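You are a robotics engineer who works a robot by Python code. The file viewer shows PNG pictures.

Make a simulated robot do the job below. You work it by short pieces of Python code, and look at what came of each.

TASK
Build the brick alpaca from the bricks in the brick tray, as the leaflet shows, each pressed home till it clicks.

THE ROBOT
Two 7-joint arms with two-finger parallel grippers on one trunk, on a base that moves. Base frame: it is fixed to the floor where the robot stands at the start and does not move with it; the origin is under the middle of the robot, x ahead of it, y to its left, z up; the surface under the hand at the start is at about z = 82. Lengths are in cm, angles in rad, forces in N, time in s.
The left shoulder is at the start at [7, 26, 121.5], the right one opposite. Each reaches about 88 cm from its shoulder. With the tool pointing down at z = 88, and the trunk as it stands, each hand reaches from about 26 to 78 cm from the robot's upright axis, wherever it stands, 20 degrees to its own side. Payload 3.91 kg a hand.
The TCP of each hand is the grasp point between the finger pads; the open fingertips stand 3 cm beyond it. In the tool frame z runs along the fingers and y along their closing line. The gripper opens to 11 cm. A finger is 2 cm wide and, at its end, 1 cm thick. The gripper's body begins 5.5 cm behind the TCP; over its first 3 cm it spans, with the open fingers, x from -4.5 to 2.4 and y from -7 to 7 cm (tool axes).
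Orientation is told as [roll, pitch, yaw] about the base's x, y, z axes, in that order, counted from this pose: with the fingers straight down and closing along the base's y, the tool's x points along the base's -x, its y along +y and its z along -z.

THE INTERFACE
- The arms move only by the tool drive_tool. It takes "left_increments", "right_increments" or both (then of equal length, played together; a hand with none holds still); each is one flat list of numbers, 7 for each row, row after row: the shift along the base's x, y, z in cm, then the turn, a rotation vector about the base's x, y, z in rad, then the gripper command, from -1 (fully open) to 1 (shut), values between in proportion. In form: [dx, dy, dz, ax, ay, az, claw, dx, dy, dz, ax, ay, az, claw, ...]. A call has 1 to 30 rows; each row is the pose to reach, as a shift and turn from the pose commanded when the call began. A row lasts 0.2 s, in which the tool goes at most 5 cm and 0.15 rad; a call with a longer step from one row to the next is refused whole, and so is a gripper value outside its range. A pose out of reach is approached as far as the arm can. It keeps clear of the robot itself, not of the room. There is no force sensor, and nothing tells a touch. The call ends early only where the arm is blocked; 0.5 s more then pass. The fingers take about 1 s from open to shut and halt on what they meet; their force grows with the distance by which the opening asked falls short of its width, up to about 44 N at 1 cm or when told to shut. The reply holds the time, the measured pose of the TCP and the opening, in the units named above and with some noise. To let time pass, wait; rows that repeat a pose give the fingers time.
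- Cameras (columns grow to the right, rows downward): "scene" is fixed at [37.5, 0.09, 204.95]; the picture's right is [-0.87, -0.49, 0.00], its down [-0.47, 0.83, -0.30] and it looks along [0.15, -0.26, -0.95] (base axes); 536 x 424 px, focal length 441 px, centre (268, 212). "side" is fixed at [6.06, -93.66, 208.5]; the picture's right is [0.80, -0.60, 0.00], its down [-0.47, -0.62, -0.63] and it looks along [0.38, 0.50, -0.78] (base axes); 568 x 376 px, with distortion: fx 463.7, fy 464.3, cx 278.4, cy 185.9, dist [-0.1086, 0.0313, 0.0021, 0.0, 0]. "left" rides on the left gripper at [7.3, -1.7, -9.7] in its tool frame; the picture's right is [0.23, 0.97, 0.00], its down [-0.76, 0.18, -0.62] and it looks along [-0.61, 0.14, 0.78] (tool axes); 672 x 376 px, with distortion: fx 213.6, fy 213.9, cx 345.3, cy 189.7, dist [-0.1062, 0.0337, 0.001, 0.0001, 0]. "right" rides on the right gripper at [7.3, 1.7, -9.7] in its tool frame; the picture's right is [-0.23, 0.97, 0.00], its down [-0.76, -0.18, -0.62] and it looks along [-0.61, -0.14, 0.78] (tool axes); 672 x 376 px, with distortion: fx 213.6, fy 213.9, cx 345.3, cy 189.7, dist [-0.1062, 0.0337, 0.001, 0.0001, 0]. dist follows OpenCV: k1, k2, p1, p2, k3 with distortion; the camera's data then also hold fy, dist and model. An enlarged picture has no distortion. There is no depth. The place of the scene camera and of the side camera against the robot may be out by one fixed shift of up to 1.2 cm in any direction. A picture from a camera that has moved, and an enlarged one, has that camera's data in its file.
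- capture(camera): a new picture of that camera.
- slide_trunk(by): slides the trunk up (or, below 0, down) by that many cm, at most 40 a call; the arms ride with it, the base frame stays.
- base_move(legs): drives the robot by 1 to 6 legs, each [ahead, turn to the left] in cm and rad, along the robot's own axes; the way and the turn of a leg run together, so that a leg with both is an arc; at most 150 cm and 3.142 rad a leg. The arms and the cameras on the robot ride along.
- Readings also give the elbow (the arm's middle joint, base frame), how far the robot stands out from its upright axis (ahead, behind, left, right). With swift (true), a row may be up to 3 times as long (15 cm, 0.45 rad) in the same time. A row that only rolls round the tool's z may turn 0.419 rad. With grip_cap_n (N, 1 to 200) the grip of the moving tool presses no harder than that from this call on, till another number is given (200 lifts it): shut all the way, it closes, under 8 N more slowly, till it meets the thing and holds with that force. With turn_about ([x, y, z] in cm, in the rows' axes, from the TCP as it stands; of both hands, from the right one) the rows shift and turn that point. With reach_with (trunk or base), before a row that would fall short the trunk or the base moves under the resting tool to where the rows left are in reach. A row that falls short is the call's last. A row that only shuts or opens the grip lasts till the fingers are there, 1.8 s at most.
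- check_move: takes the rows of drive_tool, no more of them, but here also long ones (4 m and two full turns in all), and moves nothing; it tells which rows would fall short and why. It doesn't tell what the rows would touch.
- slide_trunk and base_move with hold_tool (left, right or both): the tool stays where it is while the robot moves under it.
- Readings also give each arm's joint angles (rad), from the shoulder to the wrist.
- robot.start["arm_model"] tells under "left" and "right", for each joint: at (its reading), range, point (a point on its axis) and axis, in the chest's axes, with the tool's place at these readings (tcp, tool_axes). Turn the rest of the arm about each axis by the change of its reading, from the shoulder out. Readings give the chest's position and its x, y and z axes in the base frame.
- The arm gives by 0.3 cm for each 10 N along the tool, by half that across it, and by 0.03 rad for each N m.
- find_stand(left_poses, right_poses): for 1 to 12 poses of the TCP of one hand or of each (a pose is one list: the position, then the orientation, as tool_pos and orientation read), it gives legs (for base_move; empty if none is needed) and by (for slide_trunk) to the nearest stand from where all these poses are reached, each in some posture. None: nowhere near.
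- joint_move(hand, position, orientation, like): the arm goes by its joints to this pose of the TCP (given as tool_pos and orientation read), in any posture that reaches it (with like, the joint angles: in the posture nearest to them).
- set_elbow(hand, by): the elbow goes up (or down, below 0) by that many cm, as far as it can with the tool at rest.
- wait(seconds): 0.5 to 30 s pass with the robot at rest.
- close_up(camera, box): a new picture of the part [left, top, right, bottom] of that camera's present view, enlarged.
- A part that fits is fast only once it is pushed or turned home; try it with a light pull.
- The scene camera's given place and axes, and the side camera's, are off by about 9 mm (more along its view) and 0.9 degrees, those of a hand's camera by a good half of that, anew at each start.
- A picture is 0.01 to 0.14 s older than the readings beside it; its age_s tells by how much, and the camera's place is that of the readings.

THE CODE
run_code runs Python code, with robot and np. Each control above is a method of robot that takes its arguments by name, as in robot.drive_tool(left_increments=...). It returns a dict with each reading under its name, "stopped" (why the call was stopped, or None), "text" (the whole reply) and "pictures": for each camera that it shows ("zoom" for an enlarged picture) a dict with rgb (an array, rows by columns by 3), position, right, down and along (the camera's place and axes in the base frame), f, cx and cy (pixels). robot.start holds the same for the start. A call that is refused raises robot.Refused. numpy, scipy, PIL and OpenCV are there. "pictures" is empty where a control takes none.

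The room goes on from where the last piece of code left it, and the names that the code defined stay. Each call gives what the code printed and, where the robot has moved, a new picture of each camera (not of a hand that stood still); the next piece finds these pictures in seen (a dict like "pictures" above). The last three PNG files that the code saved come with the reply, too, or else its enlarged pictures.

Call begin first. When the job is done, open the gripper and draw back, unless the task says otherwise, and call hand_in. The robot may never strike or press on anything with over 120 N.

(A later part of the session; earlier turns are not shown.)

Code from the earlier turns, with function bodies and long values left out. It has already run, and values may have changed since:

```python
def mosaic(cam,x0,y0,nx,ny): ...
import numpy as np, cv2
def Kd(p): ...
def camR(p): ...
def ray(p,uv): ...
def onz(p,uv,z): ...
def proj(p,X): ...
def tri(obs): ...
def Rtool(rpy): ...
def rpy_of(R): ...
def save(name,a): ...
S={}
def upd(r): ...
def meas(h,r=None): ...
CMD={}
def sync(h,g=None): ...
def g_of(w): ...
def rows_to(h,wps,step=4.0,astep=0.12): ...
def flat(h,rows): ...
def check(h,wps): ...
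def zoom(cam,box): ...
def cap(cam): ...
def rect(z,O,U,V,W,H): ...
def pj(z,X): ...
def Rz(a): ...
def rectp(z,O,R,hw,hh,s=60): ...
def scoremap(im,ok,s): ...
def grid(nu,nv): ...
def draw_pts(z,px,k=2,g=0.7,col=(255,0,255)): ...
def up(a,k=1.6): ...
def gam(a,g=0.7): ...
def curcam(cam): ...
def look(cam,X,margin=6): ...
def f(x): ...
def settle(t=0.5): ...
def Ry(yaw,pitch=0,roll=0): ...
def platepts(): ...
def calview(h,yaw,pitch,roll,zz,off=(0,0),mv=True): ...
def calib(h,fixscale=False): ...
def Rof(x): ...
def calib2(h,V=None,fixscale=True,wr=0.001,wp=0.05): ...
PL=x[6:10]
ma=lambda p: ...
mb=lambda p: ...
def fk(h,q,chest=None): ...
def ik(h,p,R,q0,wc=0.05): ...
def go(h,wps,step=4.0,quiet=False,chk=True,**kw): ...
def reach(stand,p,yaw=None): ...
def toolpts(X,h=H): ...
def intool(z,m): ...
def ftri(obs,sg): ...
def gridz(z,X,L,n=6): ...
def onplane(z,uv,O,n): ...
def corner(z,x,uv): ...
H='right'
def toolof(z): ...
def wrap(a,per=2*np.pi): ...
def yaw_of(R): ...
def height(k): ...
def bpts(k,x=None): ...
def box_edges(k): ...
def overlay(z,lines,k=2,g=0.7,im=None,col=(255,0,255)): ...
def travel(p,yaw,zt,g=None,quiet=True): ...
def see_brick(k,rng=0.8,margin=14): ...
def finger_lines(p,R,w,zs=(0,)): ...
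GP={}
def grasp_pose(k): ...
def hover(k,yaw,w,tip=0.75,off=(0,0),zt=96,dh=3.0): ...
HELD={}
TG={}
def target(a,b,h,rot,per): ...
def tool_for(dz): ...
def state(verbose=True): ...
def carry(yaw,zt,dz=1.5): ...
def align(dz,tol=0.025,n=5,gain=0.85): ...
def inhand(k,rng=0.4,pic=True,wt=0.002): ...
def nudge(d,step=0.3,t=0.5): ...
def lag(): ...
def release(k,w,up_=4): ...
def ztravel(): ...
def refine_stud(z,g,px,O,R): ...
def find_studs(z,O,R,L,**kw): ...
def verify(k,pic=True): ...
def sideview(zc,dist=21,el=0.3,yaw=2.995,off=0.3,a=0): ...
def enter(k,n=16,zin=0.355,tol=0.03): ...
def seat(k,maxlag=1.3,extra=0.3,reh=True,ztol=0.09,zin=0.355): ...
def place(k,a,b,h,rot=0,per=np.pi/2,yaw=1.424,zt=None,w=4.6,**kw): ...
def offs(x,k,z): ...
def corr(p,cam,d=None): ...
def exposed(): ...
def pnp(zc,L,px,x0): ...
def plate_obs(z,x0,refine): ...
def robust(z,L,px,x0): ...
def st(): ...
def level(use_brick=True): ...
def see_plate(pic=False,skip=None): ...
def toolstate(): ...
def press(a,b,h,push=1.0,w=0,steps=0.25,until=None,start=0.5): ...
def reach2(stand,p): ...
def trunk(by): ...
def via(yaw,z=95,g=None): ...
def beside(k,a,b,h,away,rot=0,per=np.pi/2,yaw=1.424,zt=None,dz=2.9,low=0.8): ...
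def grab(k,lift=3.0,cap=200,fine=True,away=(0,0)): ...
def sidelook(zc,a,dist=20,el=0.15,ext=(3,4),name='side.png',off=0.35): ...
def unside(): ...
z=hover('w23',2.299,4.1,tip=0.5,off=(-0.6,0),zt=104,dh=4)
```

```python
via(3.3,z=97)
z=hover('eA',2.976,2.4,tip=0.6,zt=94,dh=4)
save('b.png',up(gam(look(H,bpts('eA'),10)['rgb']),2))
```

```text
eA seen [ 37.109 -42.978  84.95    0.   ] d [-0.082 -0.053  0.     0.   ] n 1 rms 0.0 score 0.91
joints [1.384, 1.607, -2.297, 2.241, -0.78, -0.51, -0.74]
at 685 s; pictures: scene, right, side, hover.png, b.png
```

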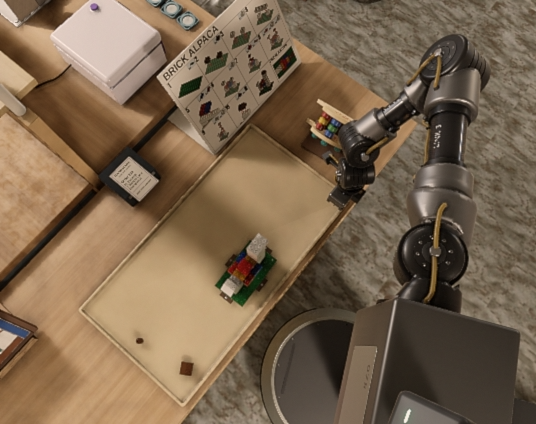

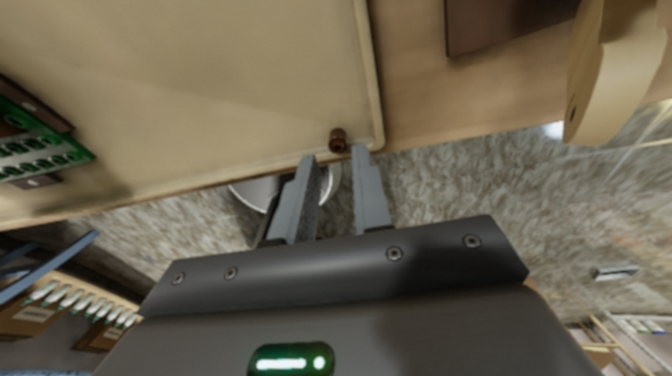

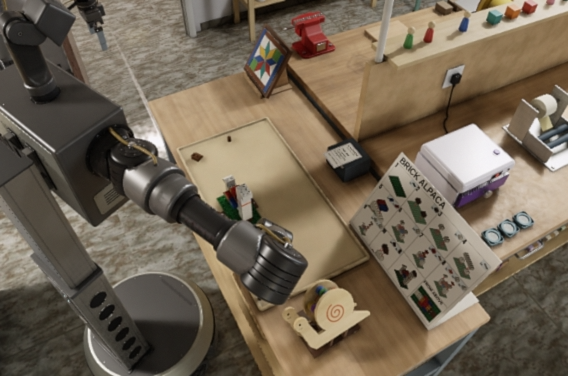

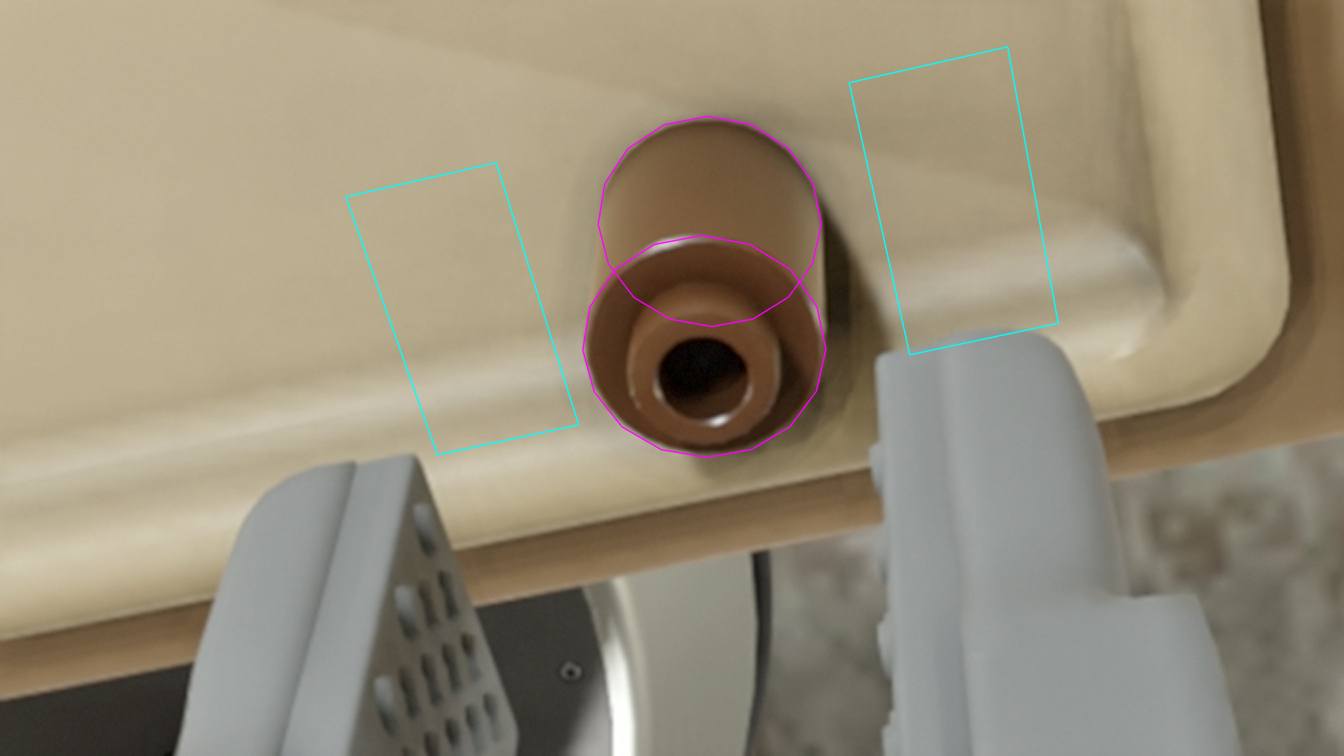

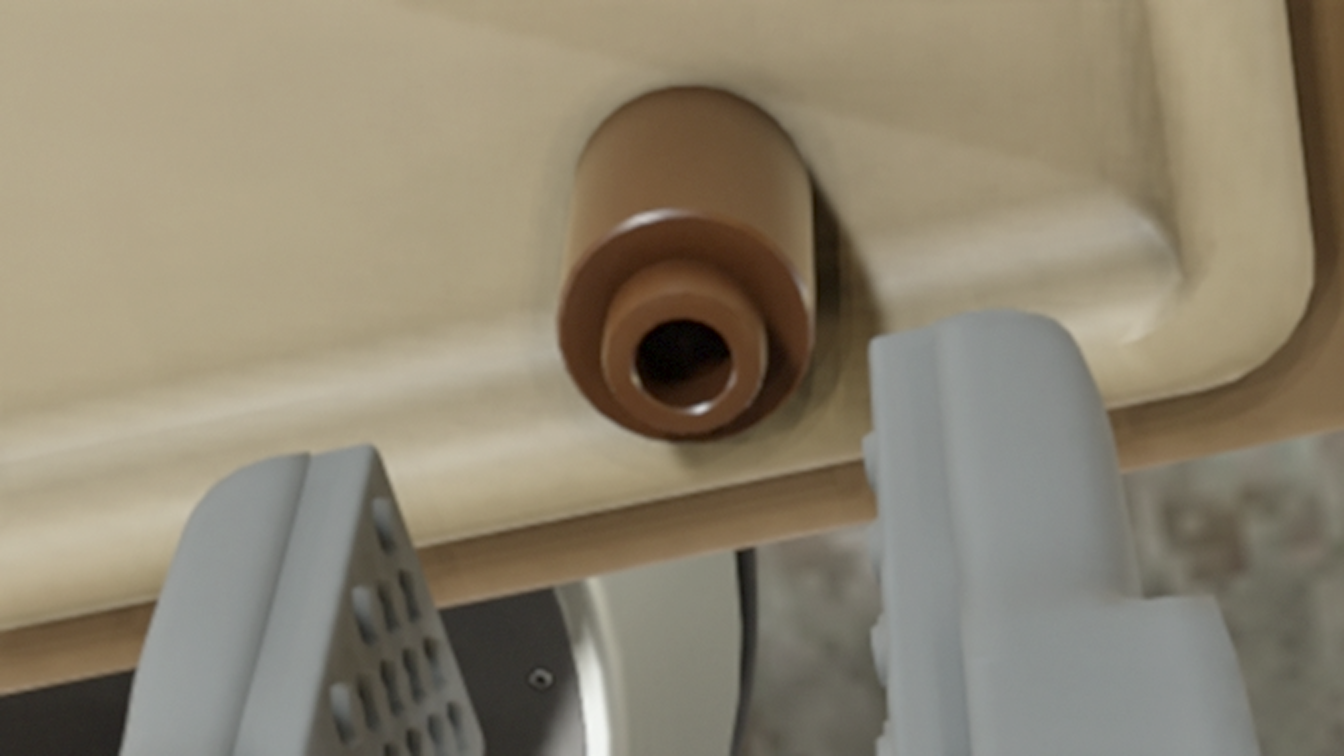

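```python
p,y=grasp_pose('eA')
for zz in [83.0,83.35,83.7]:
    print(zz,[ (Ry(y).T@(onz(z,np.array(uv)/2,zz)-p))[:2].round(2).tolist() for uv in [(480,372),(480,410),(480,450),(1135,130),(1160,290)]])
```

```text
83.0 [[-0.56, -1.81], [-0.85, -1.9], [-1.16, -1.99], [0.15, 2.99], [-1.04, 2.99]]
83.35 [[-0.4, -1.73], [-0.68, -1.81], [-0.98, -1.91], [0.3, 2.97], [-0.86, 2.97]]
83.7 [[-0.23, -1.64], [-0.51, -1.73], [-0.8, -1.82], [0.45, 2.95], [-0.69, 2.96]]
at 685 s; pictures: none, as the robot has not moved
```

```python
GP['eA'].update(off=(0.444,-0.074),tip=0.75)
grab('eA',lift=5,away=(0.3,-0.05))
```

```text
eA seen [ 36.951 -42.851  84.95    0.   ] d [-0.158  0.128  0.     0.   ] n 1 rms 0.0 score 0.85
 grasp err [ 0.025 -0.038  0.079] -0.003
eA seen [ 37.209 -42.97   84.95    0.   ] d [ 0.258 -0.119  0.     0.   ] n 1 rms 0.0 score 0.86
 before grip t [-0.402  0.038  1.423]
 inhand t [-0.418  0.037  1.423] up [-0. -0.] yaw -0.161 n 1 rms 0.0 sc 0.76 w 1.4
at 691 s; pictures: scene, right, side, inhand.png
```

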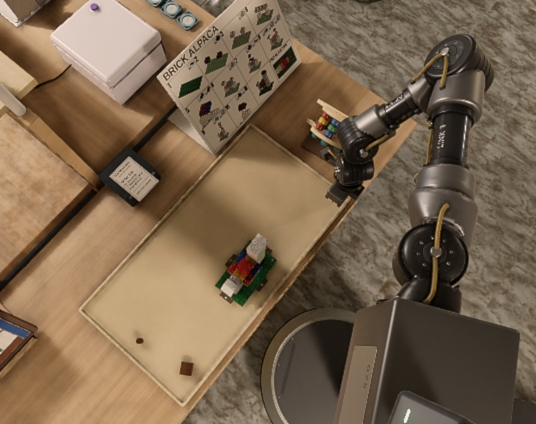

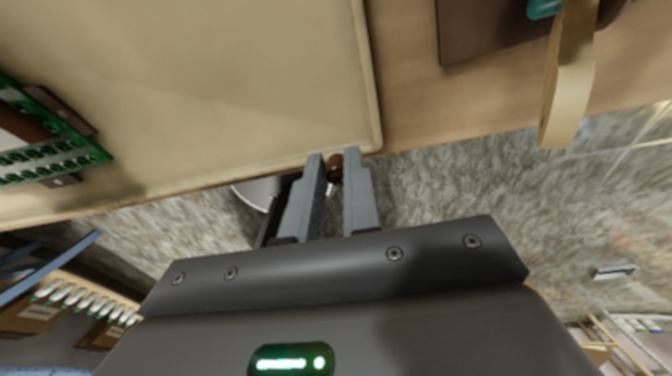

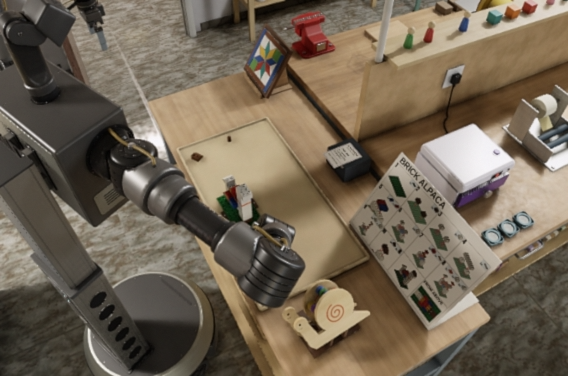

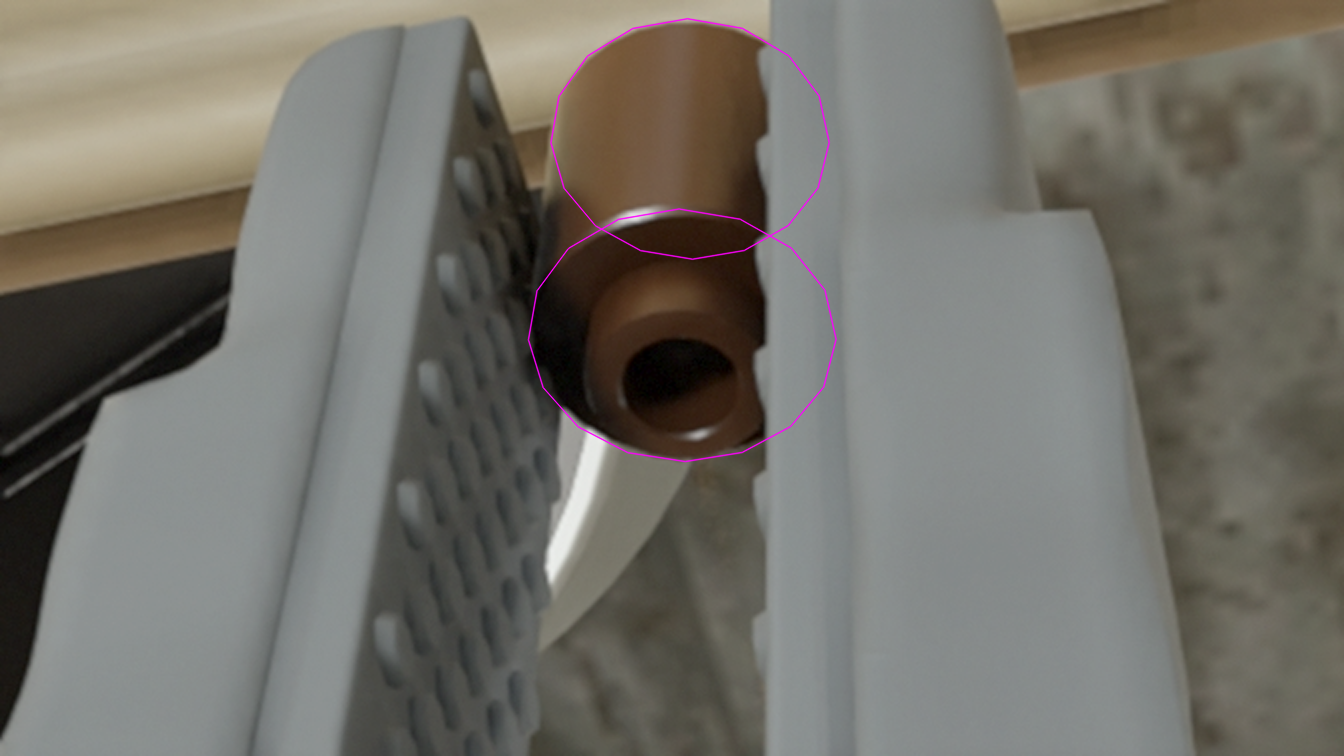

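```python
via(2.995,z=96)
target(-4.0,0.858,17.92,2.995-1.424,0)
carry(2.995,ztravel(),dz=4.5);inhand('eA',pic=False)
verify('w23');see_plate(True);st()
```

```text
inhand t [-0.418  0.036  1.423] up [ 0. -0.] yaw -0.161 n 1 rms 0.0 sc 0.8 w 1.4
VERIFY w23 free mm [ 0.013 -0.095 -0.164] yaw 2 n 6 rms 0.1
   height only mm [-0.388] rms 0.21
 brick-target mm [ 2.745 -0.89  43.921] yaw -18 tooltilt [-5. -3.] | n 15+20 rms 0.16 | read-cmd mm [ 0.367  2.636 -2.056]
at 697 s; pictures: scene, right, side, verify.png, plate.png
```

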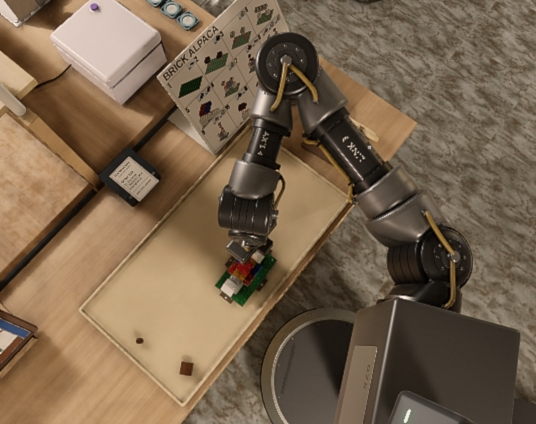

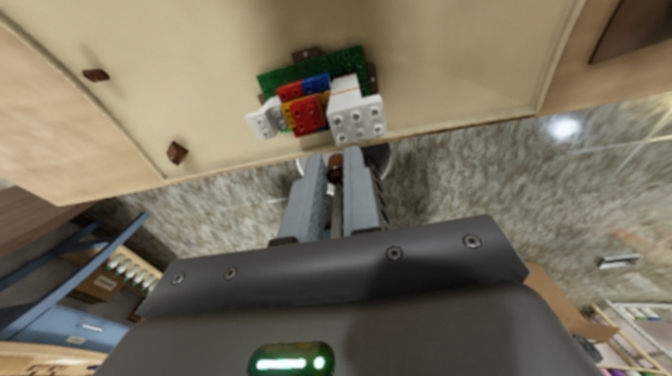

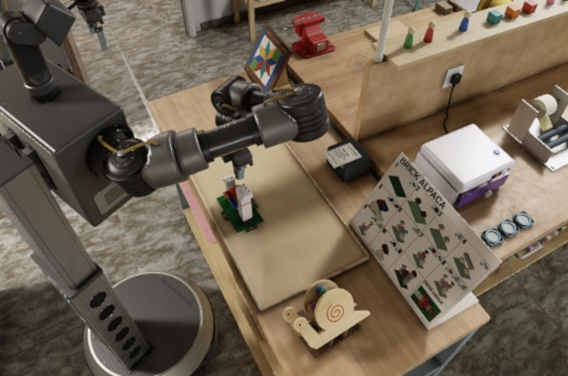

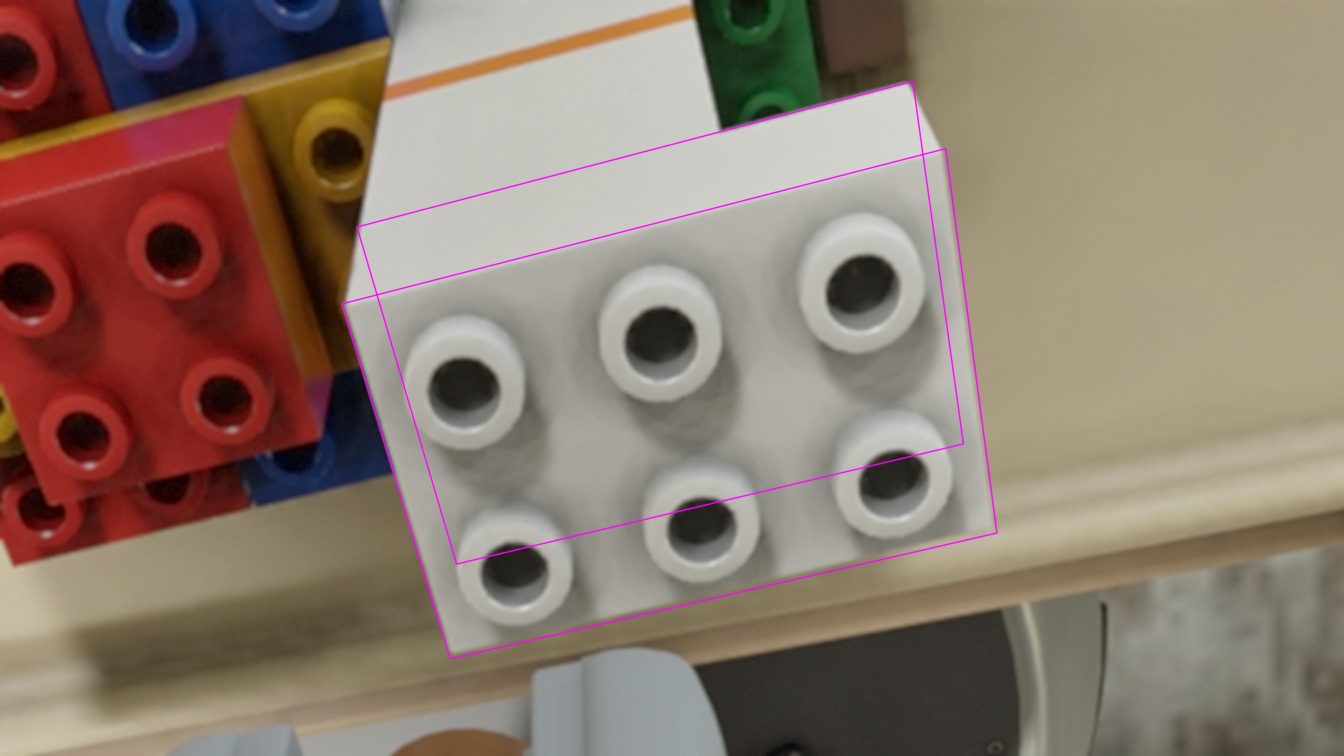

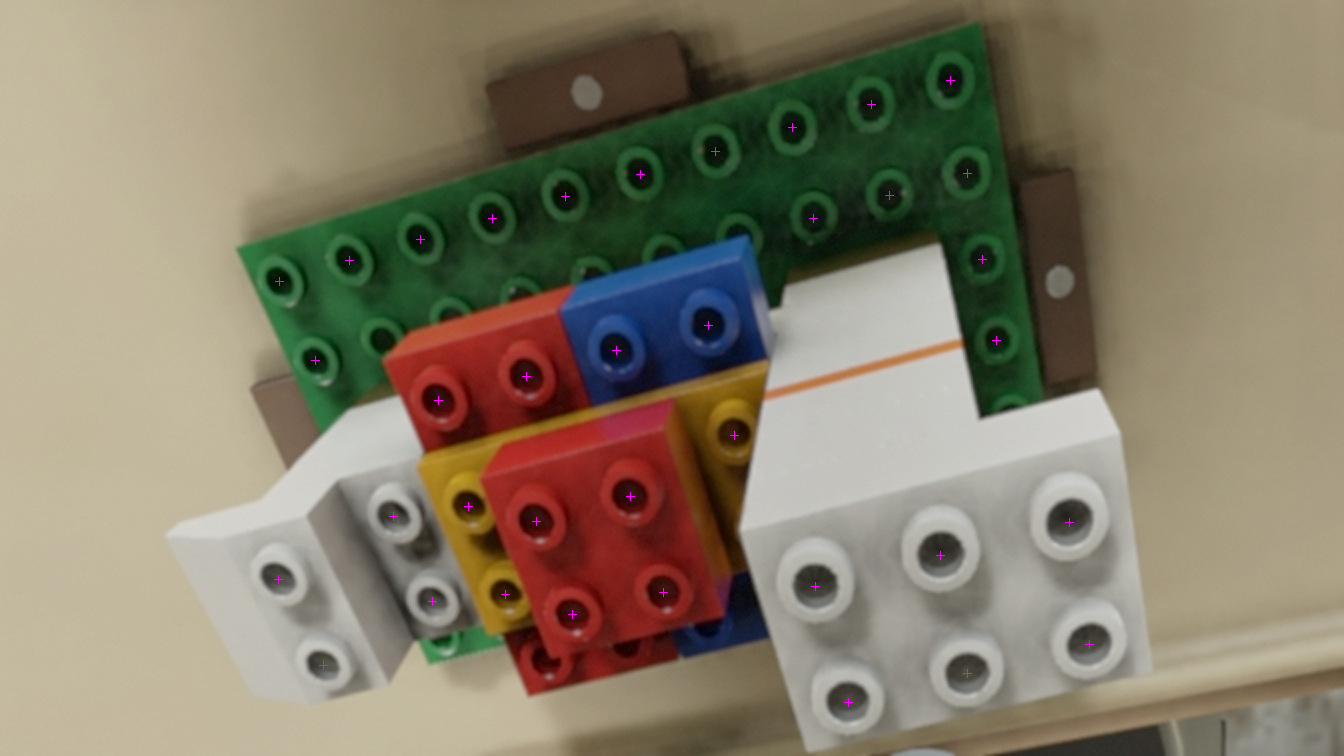

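```python
TG['p'][1]=0.85
e=state()[0];nudge([-e[0],-e[1],-(e[2]-1.3)],step=1.2)
align(0.7,tol=0.08,n=2,gain=0.7)
print('free lag',lag())
enter('eA',zin=0.33)
for i in range(3):
    nudge([0,0,-0.17]);inhand('eA');e=st()[0]
    if e[2]<0.08 or lag()>0.4: break
```

```text
brick-target mm [ 2.746 -0.803 43.916] yaw -17 tooltilt [-5. -3.] | n 16+19 rms 0.16 | read-cmd mm [ 0.367  2.636 -2.056]
 brick-target mm [-0.912 -0.425 12.548] yaw -18 tooltilt [-4. -3.] | n 17+19 rms 0.20 | read-cmd mm [ 1.631  1.631 -0.688]
 brick-target mm [0.101 0.244 7.739] yaw -5 tooltilt [-4. -3.] | n 17+18 rms 0.18 | read-cmd mm [ 1.42   1.239 -0.436]
free lag -0.17147914746422543
 brick-target mm [0.139 0.247 7.734] yaw -5 tooltilt [-4. -4.] | n 17+17 rms 0.18 | read-cmd mm [ 1.42   1.239 -0.436]
 brick-target mm [ 0.283 -0.081  5.327] yaw -5 tooltilt [-4. -3.] | n 17+17 rms 0.17 | read-cmd mm [-0.001  1.918 -0.114]
 brick-target mm [-0.191  0.584  4.193] yaw -5 tooltilt [-4. -4.] | n 17+17 rms 0.17 | read-cmd mm [ 0.715  1.942 -0.65 ]
 brick-target mm [0.022 0.109 4.036] yaw -5 tooltilt [-4. -3.] | n 17+17 rms 0.16 | read-cmd mm [ 0.986  1.663 -1.907]
 brick-target mm [-0.045 -0.078  3.171] yaw -7 tooltilt [-4. -3.] | n 17+17 rms 0.17 | read-cmd mm [-0.034  1.801 -1.103]
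 inhand t [-0.417  0.036  1.423] up [-0. -0.] yaw -0.161 n 1 rms 0.0 sc 0.79 w 1.4
 brick-target mm [-0.032 -0.053  2.856] yaw -7 tooltilt [-4. -3.] | n 17+16 rms 0.15 | read-cmd mm [-0.121  1.856  0.268]
 inhand t [-0.418  0.036  1.423] up [-0.  0.] yaw -0.161 n 1 rms 0.0 sc 0.78 w 1.4
 brick-target mm [-0.007 -0.067  0.748] yaw -7 tooltilt [-4. -4.] | n 17+17 rms 0.18 | read-cmd mm [-0.966  1.841  0.199]
at 706 s; pictures: scene, right, side, inhand.png
```

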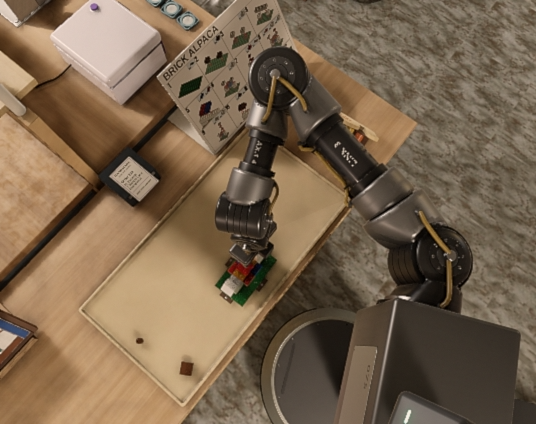

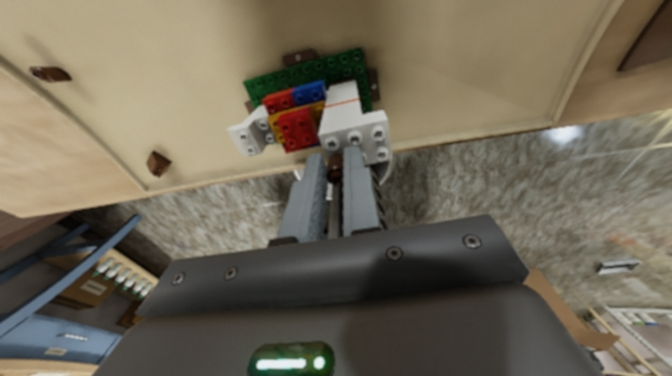

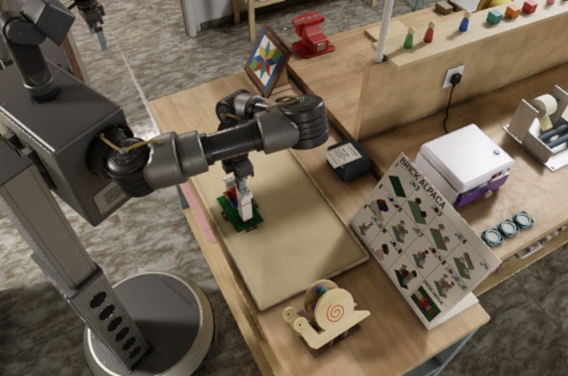

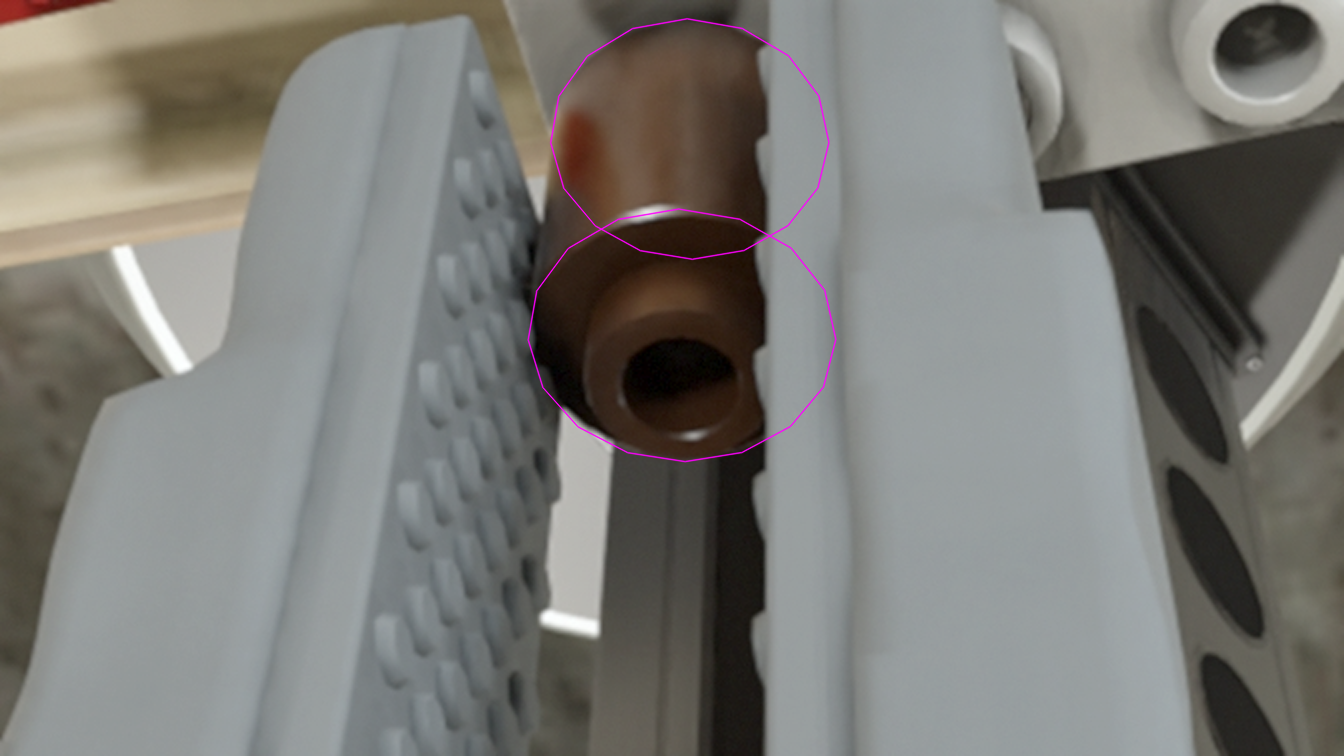

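```python
for i in range(2):
    nudge([0,0,-0.2]);inhand('eA',pic=False);st()
release('eA',2.6)
```

```text
inhand t [-0.417  0.035  1.423] up [ 0. -0.] yaw -0.161 n 1 rms 0.0 sc 0.78 w 1.4
 brick-target mm [ 0.011 -0.042 -0.029] yaw -7 tooltilt [-4. -3.] | n 17+17 rms 0.17 | read-cmd mm [1.089 2.428 3.017]
 inhand t [-0.417  0.035  1.423] up [-0. -0.] yaw -0.161 n 1 rms 0.0 sc 0.79 w 1.4
 brick-target mm [ 0.016 -0.014  0.002] yaw -7 tooltilt [-4. -1.] | n 17+17 rms 0.19 | read-cmd mm [0.319 2.158 3.748]
   height only mm [-0.14] rms 0.02
at 711 s; pictures: scene, right, side, verify.png
```

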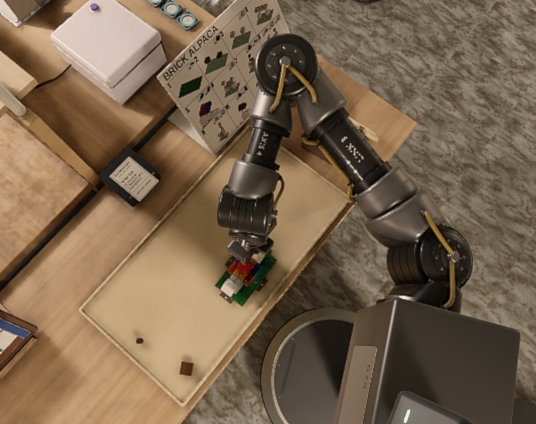

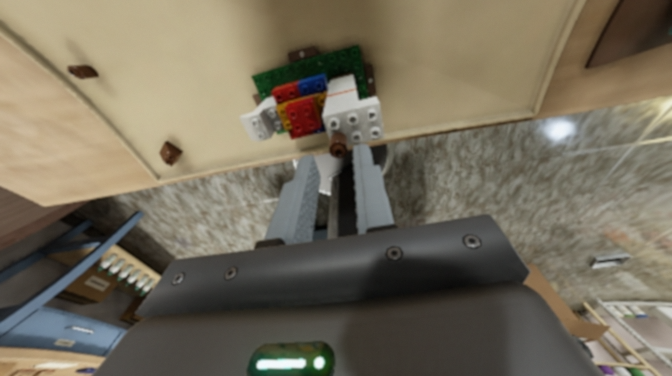

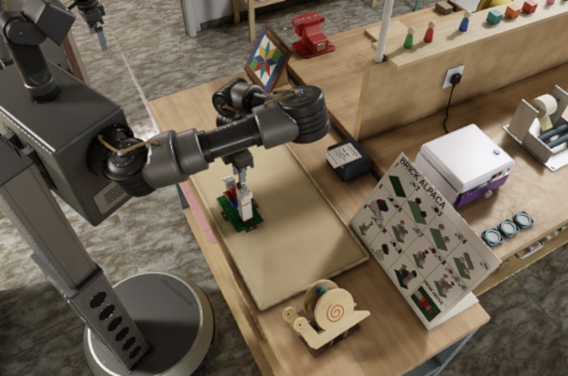

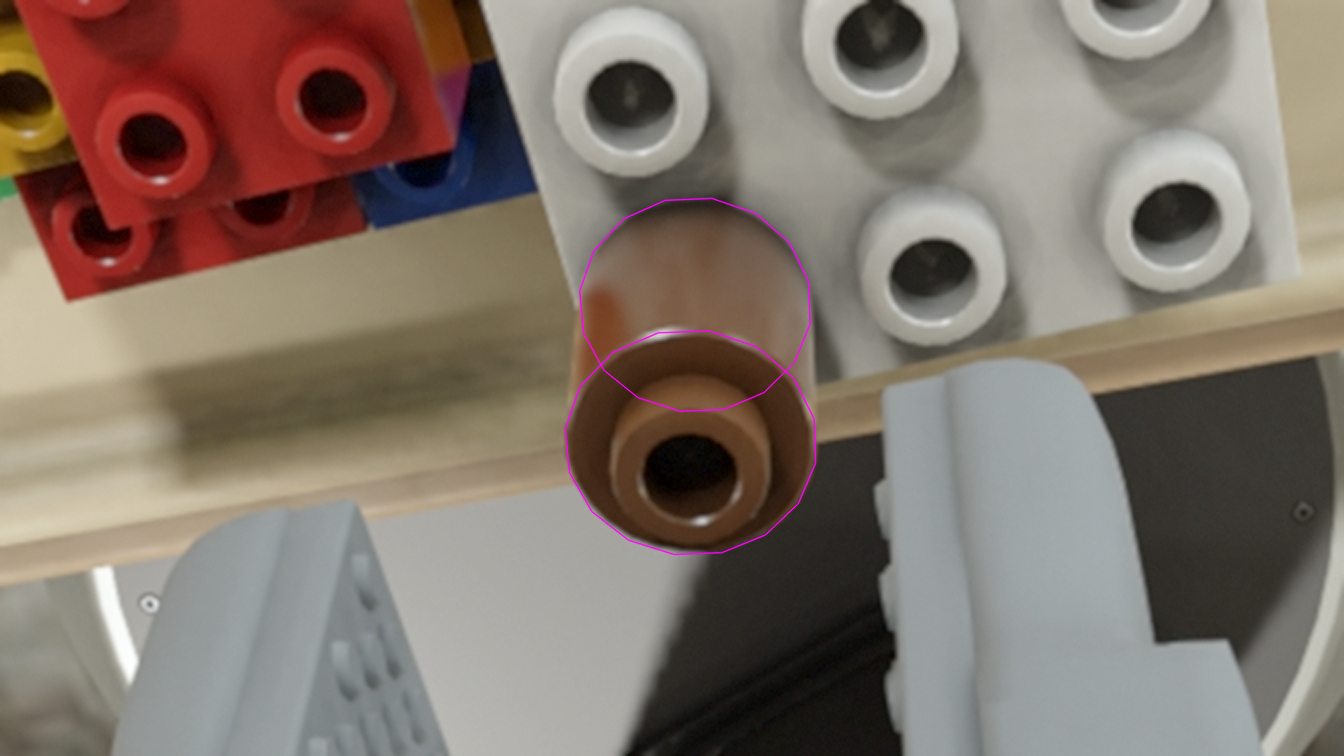

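```python
travel(np.array([63,-2,113]),2.6,113)
c_off=meas(H)[0]-CMD[H]['p']
trunk(-9)
z=hover('eB',2.4,2.8,tip=0.65,off=tuple(0.4*Ry(2.4)[:2,0]),zt=100,dh=4)
print(S['r']['right_elbow'])
```

```text
[ 63.12  -2.07 103.78] [ 0.002 -0.002  2.604] [7.09, 0.04, 125.03]
eB seen [65.341 16.489 84.95   0.   ] d [-0.315  0.134  0.     0.   ] n 1 rms 0.0 score 0.92
joints [1.593, -0.267, -2.18, 0.773, -1.129, 0.443, 0.56]
[51.92, -2.69, 124.29]
at 719 s; pictures: scene, right, left, side, hover.png
```

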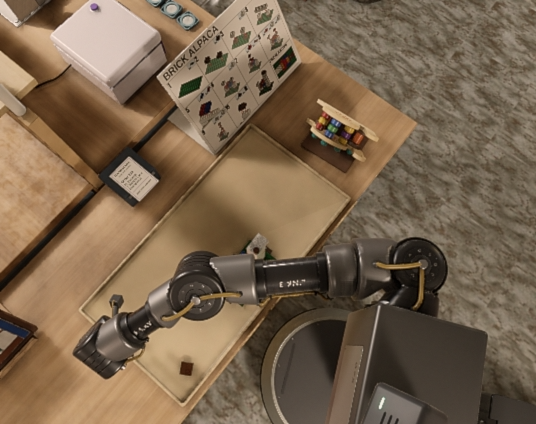

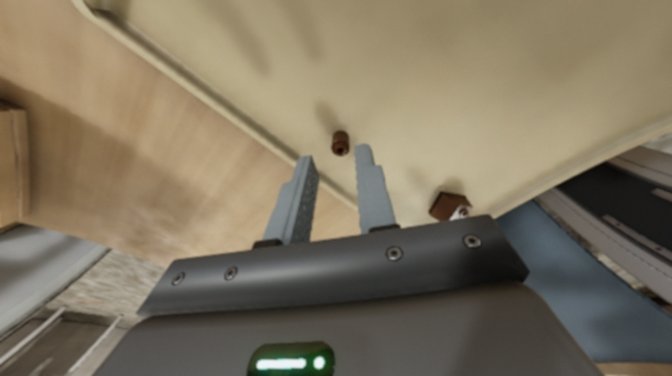

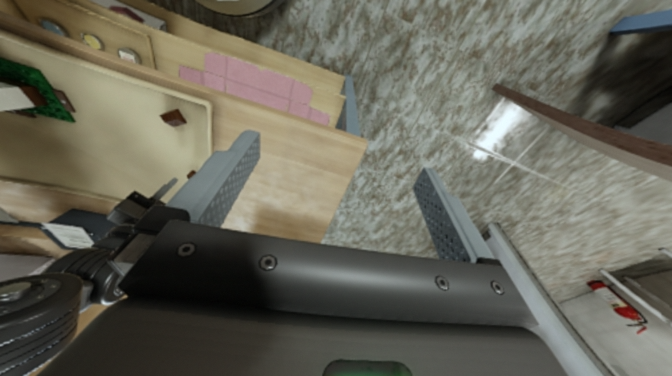

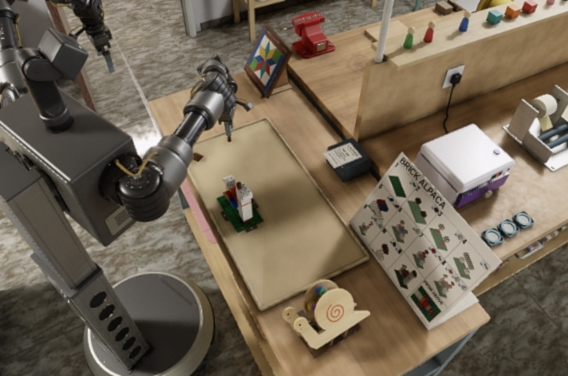

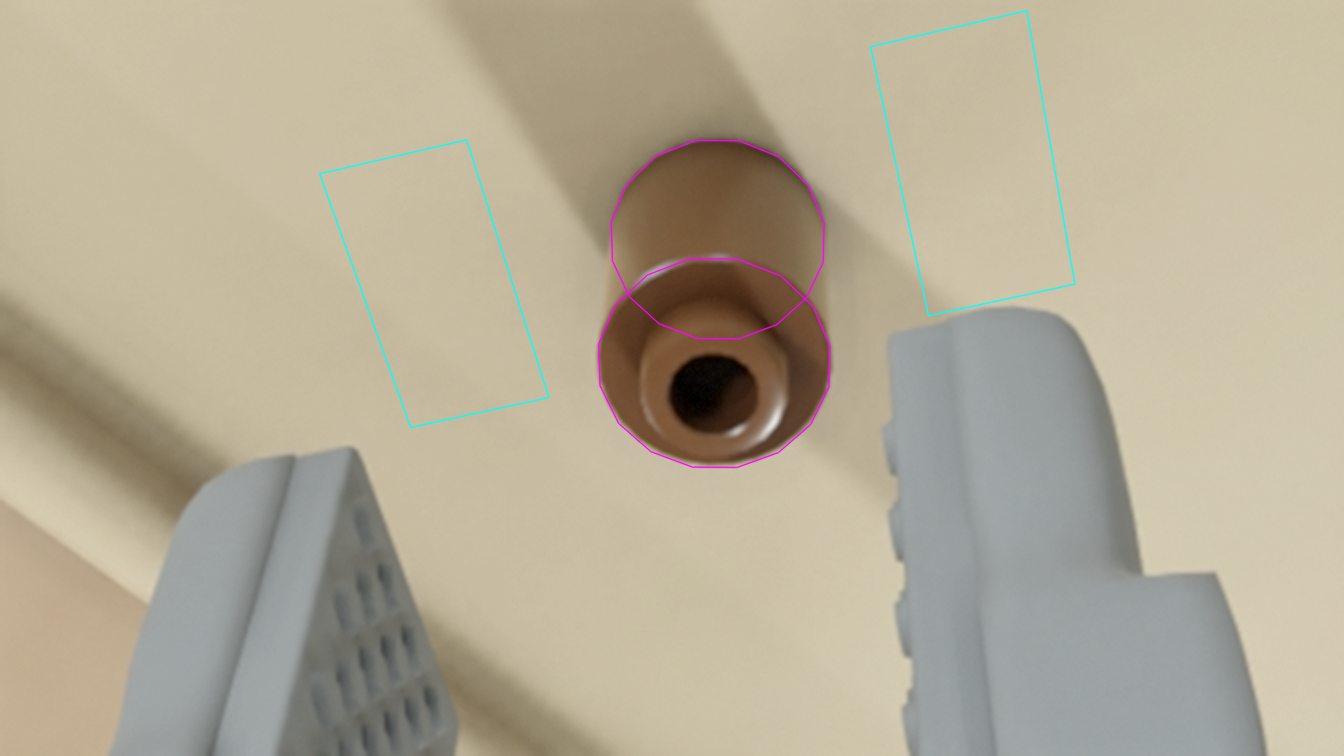

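```python
grab('eB',lift=5)
travel(np.array([62,0,108.7]),2.7,108.7)
print(HELD['t'])
```

```text
eB seen [65.321 16.472 84.95   0.   ] d [-0.021 -0.017  0.     0.   ] n 1 rms 0.0 score 0.89
 grasp err [ 0.039 -0.153 -0.235] 0.003
eB seen [65.443 16.466 84.95   0.   ] d [ 0.123 -0.007  0.     0.   ] n 1 rms 0.0 score 0.89
 before grip t [-0.333 -0.023  1.249]
 inhand t [-0.35   0.026  1.249] up [-0. -0.] yaw -0.745 n 1 rms 0.0 sc 0.93 w 1.44
[-0.35   0.026  1.249]
at 729 s; pictures: scene, right, side, inhand.png
```

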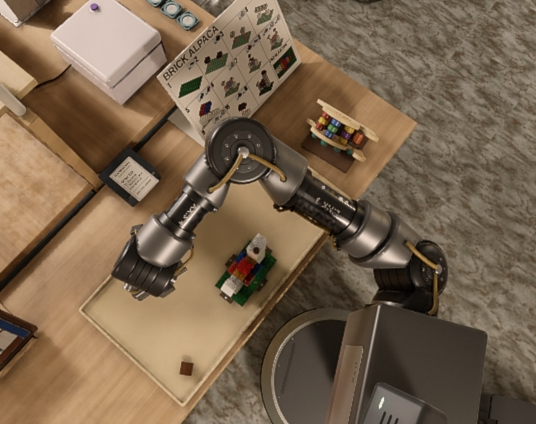

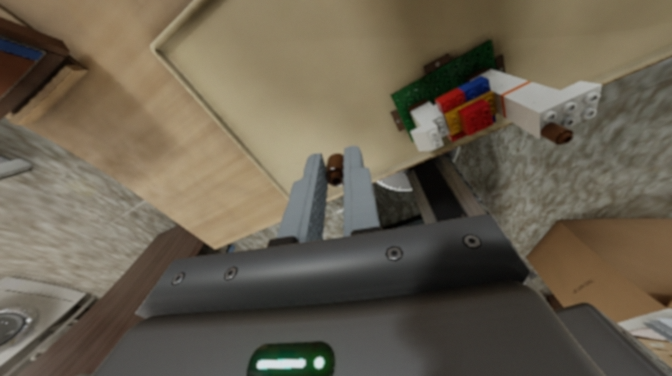

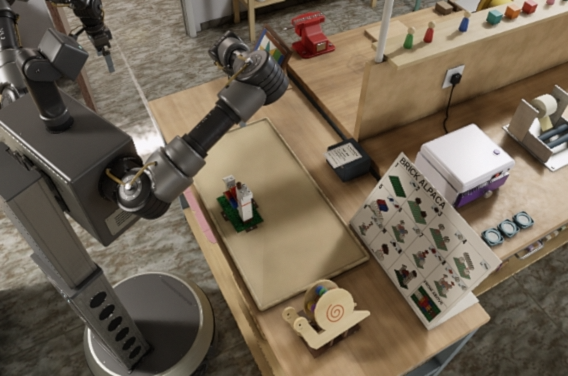

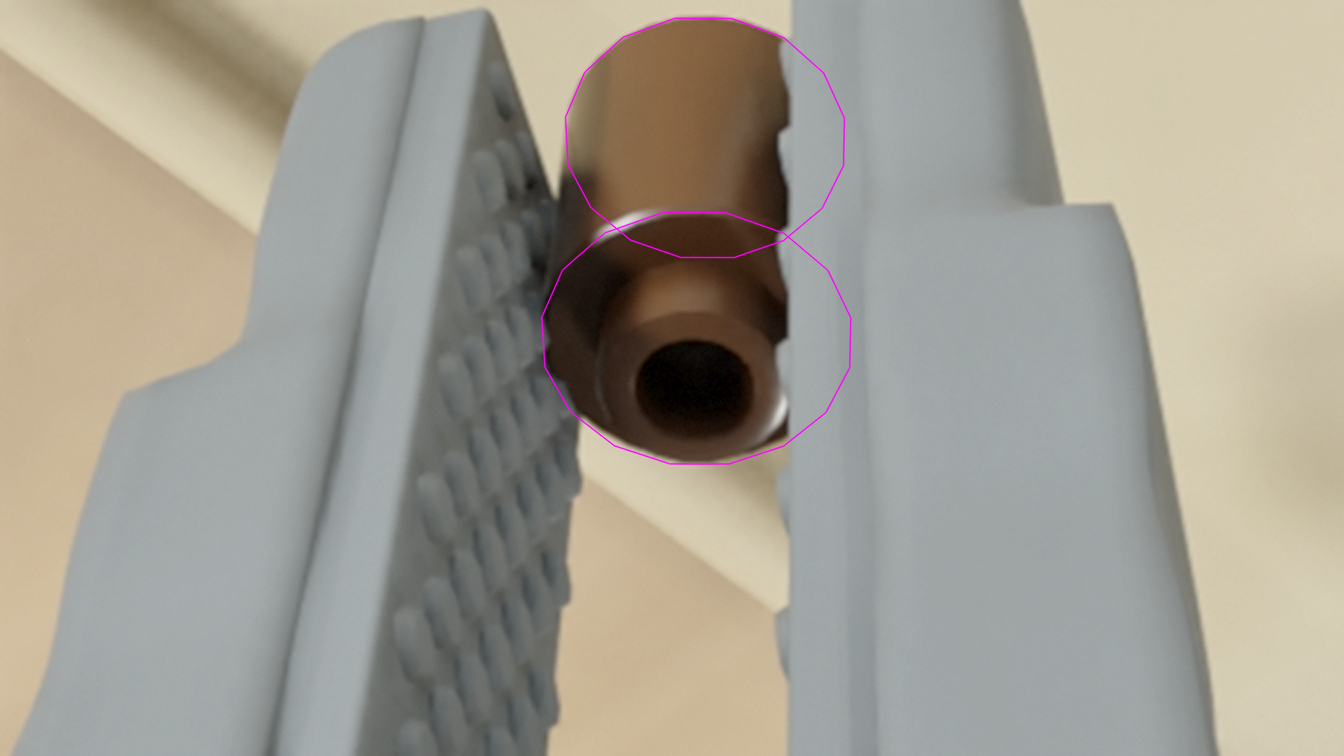

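```python
trunk(9)
cam=np.array([7.37,2.38,-10.0]);HELD['t']=cam+(HELD['t']-cam)*(1.20+10)/(HELD['t'][2]+10);print(HELD['t'])
beside('eB',-4.0,-0.75,17.92,[0,-0.2],rot=2.995-1.424,per=0,yaw=2.995,dz=3.2,low=0.8)
print('free lag',lag())
align(0.65,tol=0.06,n=2,gain=0.6)
enter('eB',zin=0.33)
for i in range(3):
    nudge([0,0,-0.17]);inhand('eB');e=st()[0]
    if e[2]<0.08 or lag()>0.45: break
```

```text
[ 62.1   -0.02 117.66] [-0.001  0.     2.696] [7.09, 0.17, 133.8]
[-0.317  0.036  1.2  ]
 inhand t [-0.299  0.036  1.2  ] up [-0.  0.] yaw -0.745 n 1 rms 0.0 sc 0.79 w 1.44
 brick-target mm [-0.232  1.916 33.911] yaw -23 tooltilt [-2. -7.] | n 19+19 rms 0.19 | read-cmd mm [-1.348  0.61   1.652]
 brick-target mm [-0.28  -0.298 28.571] yaw 3 tooltilt [-2. -7.] | n 21+18 rms 0.18 | read-cmd mm [-3.2   -0.187  1.329]
free lag 0.09178404310024746
 brick-target mm [-0.481 -1.557  8.703] yaw 3 tooltilt [-1. -7.] | n 24+15 rms 0.16 | read-cmd mm [-1.071  0.472  2.664]
 brick-target mm [-0.144 -0.383  6.586] yaw 3 tooltilt [-1. -7.] | n 23+15 rms 0.17 | read-cmd mm [-1.929  0.776  2.772]
 brick-target mm [-0.124 -0.368  6.597] yaw 3 tooltilt [-1. -7.] | n 24+14 rms 0.16 | read-cmd mm [-1.929  0.776  2.772]
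 brick-target mm [0.79  0.08  4.401] yaw 2 tooltilt [-1. -7.] | n 22+15 rms 0.15 | read-cmd mm [-2.093  1.097  2.076]
 brick-target mm [0.814 0.009 4.492] yaw 2 tooltilt [-1. -7.] | n 23+15 rms 0.16 | read-cmd mm [-1.93   1.494  2.372]
 brick-target mm [-0.519  0.102  4.341] yaw 2 tooltilt [-1. -7.] | n 23+15 rms 0.17 | read-cmd mm [-1.563  0.578  1.361]
 brick-target mm [ 0.025 -0.163  3.43 ] yaw 4 tooltilt [-1. -6.] | n 23+15 rms 0.17 | read-cmd mm [-1.447  0.931  2.353]
 brick-target mm [ 0.029 -0.185  3.424] yaw 4 tooltilt [-1. -7.] | n 22+15 rms 0.16 | read-cmd mm [-1.317  0.84   3.354]
 brick-target mm [ 0.039 -0.118  2.952] yaw 4 tooltilt [-2. -6.] | n 22+14 rms 0.15 | read-cmd mm [-1.44   0.938  3.852]
 inhand t [-0.298  0.036  1.2  ] up [-0. -0.] yaw -0.745 n 1 rms 0.0 sc 0.78 w 1.44
 brick-target mm [ 0.099 -0.199  0.936] yaw 5 tooltilt [-1. -7.] | n 23+13 rms 0.17 | read-cmd mm [-1.106  0.916  2.987]
 inhand t [-0.297  0.037  1.2  ] up [-0.  0.] yaw -0.745 n 1 rms 0.0 sc 0.78 w 1.44
 brick-target mm [ 0.072 -0.195  0.175] yaw 4 tooltilt [-1. -6.] | n 23+14 rms 0.17 | read-cmd mm [-3.715  2.104  3.384]
at 745 s; pictures: scene, right, left, side, inhand.png
```

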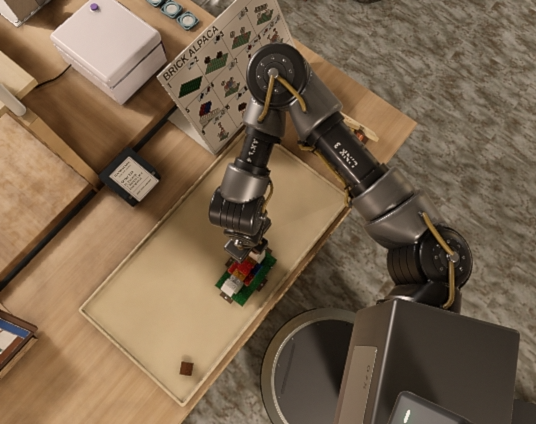

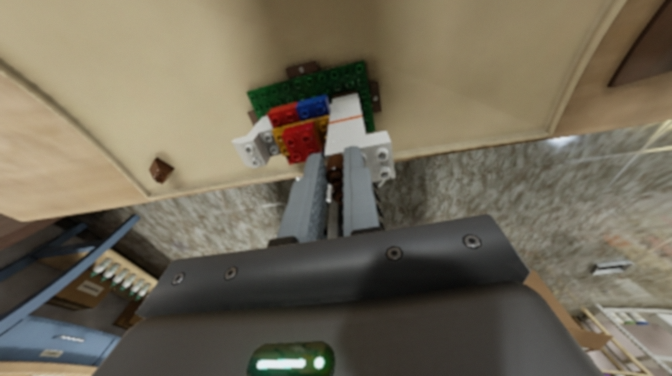

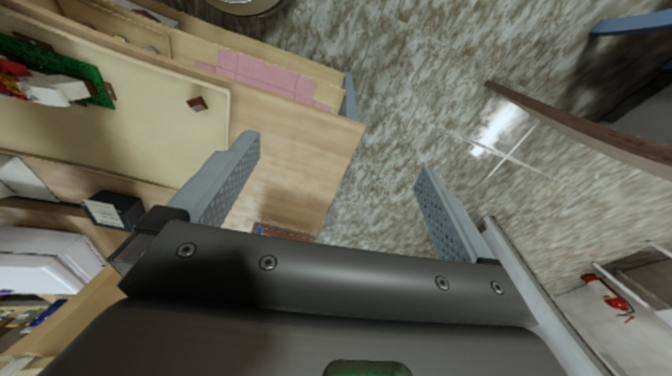

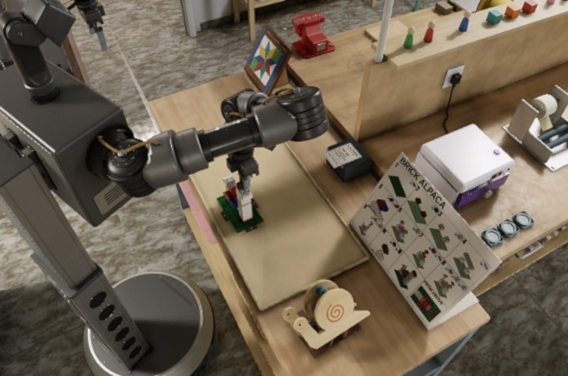

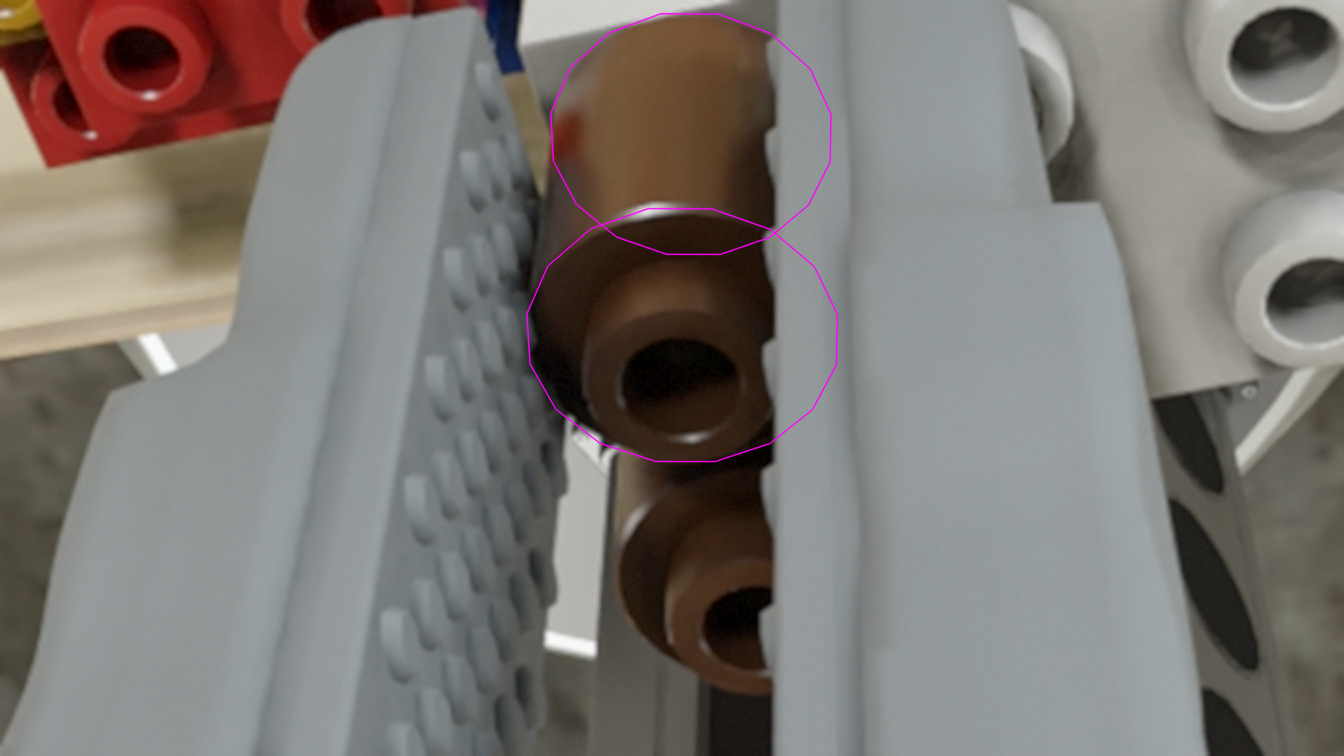

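```python
CMD[H]['p']=CMD[H]['p']+[-0.18,0.0,0.22]
for i in range(2):
    nudge([0,0,-0.2]);inhand('eB',pic=False);st()
release('eB',2.6);verify('eA',pic=False)
```

```text
inhand t [-0.299  0.038  1.2  ] up [-0. -0.] yaw -0.745 n 1 rms 0.0 sc 0.78 w 1.44
 brick-target mm [ 0.064 -0.154  0.188] yaw 5 tooltilt [-2. -3.] | n 23+14 rms 0.17 | read-cmd mm [-0.076  0.436  4.261]
 inhand t [-0.299  0.036  1.2  ] up [-0. -0.] yaw -0.745 n 1 rms 0.0 sc 0.78 w 1.44
 brick-target mm [ 0.377 -0.544 -0.03 ] yaw 6 tooltilt [-2. -2.] | n 24+11 rms 0.14 | read-cmd mm [0.274 0.768 6.195]
   height only mm [-0.295] rms 0.39
   height only mm [-0.421] rms 0.78
at 751 s; pictures: scene, right, side, verify.png
```

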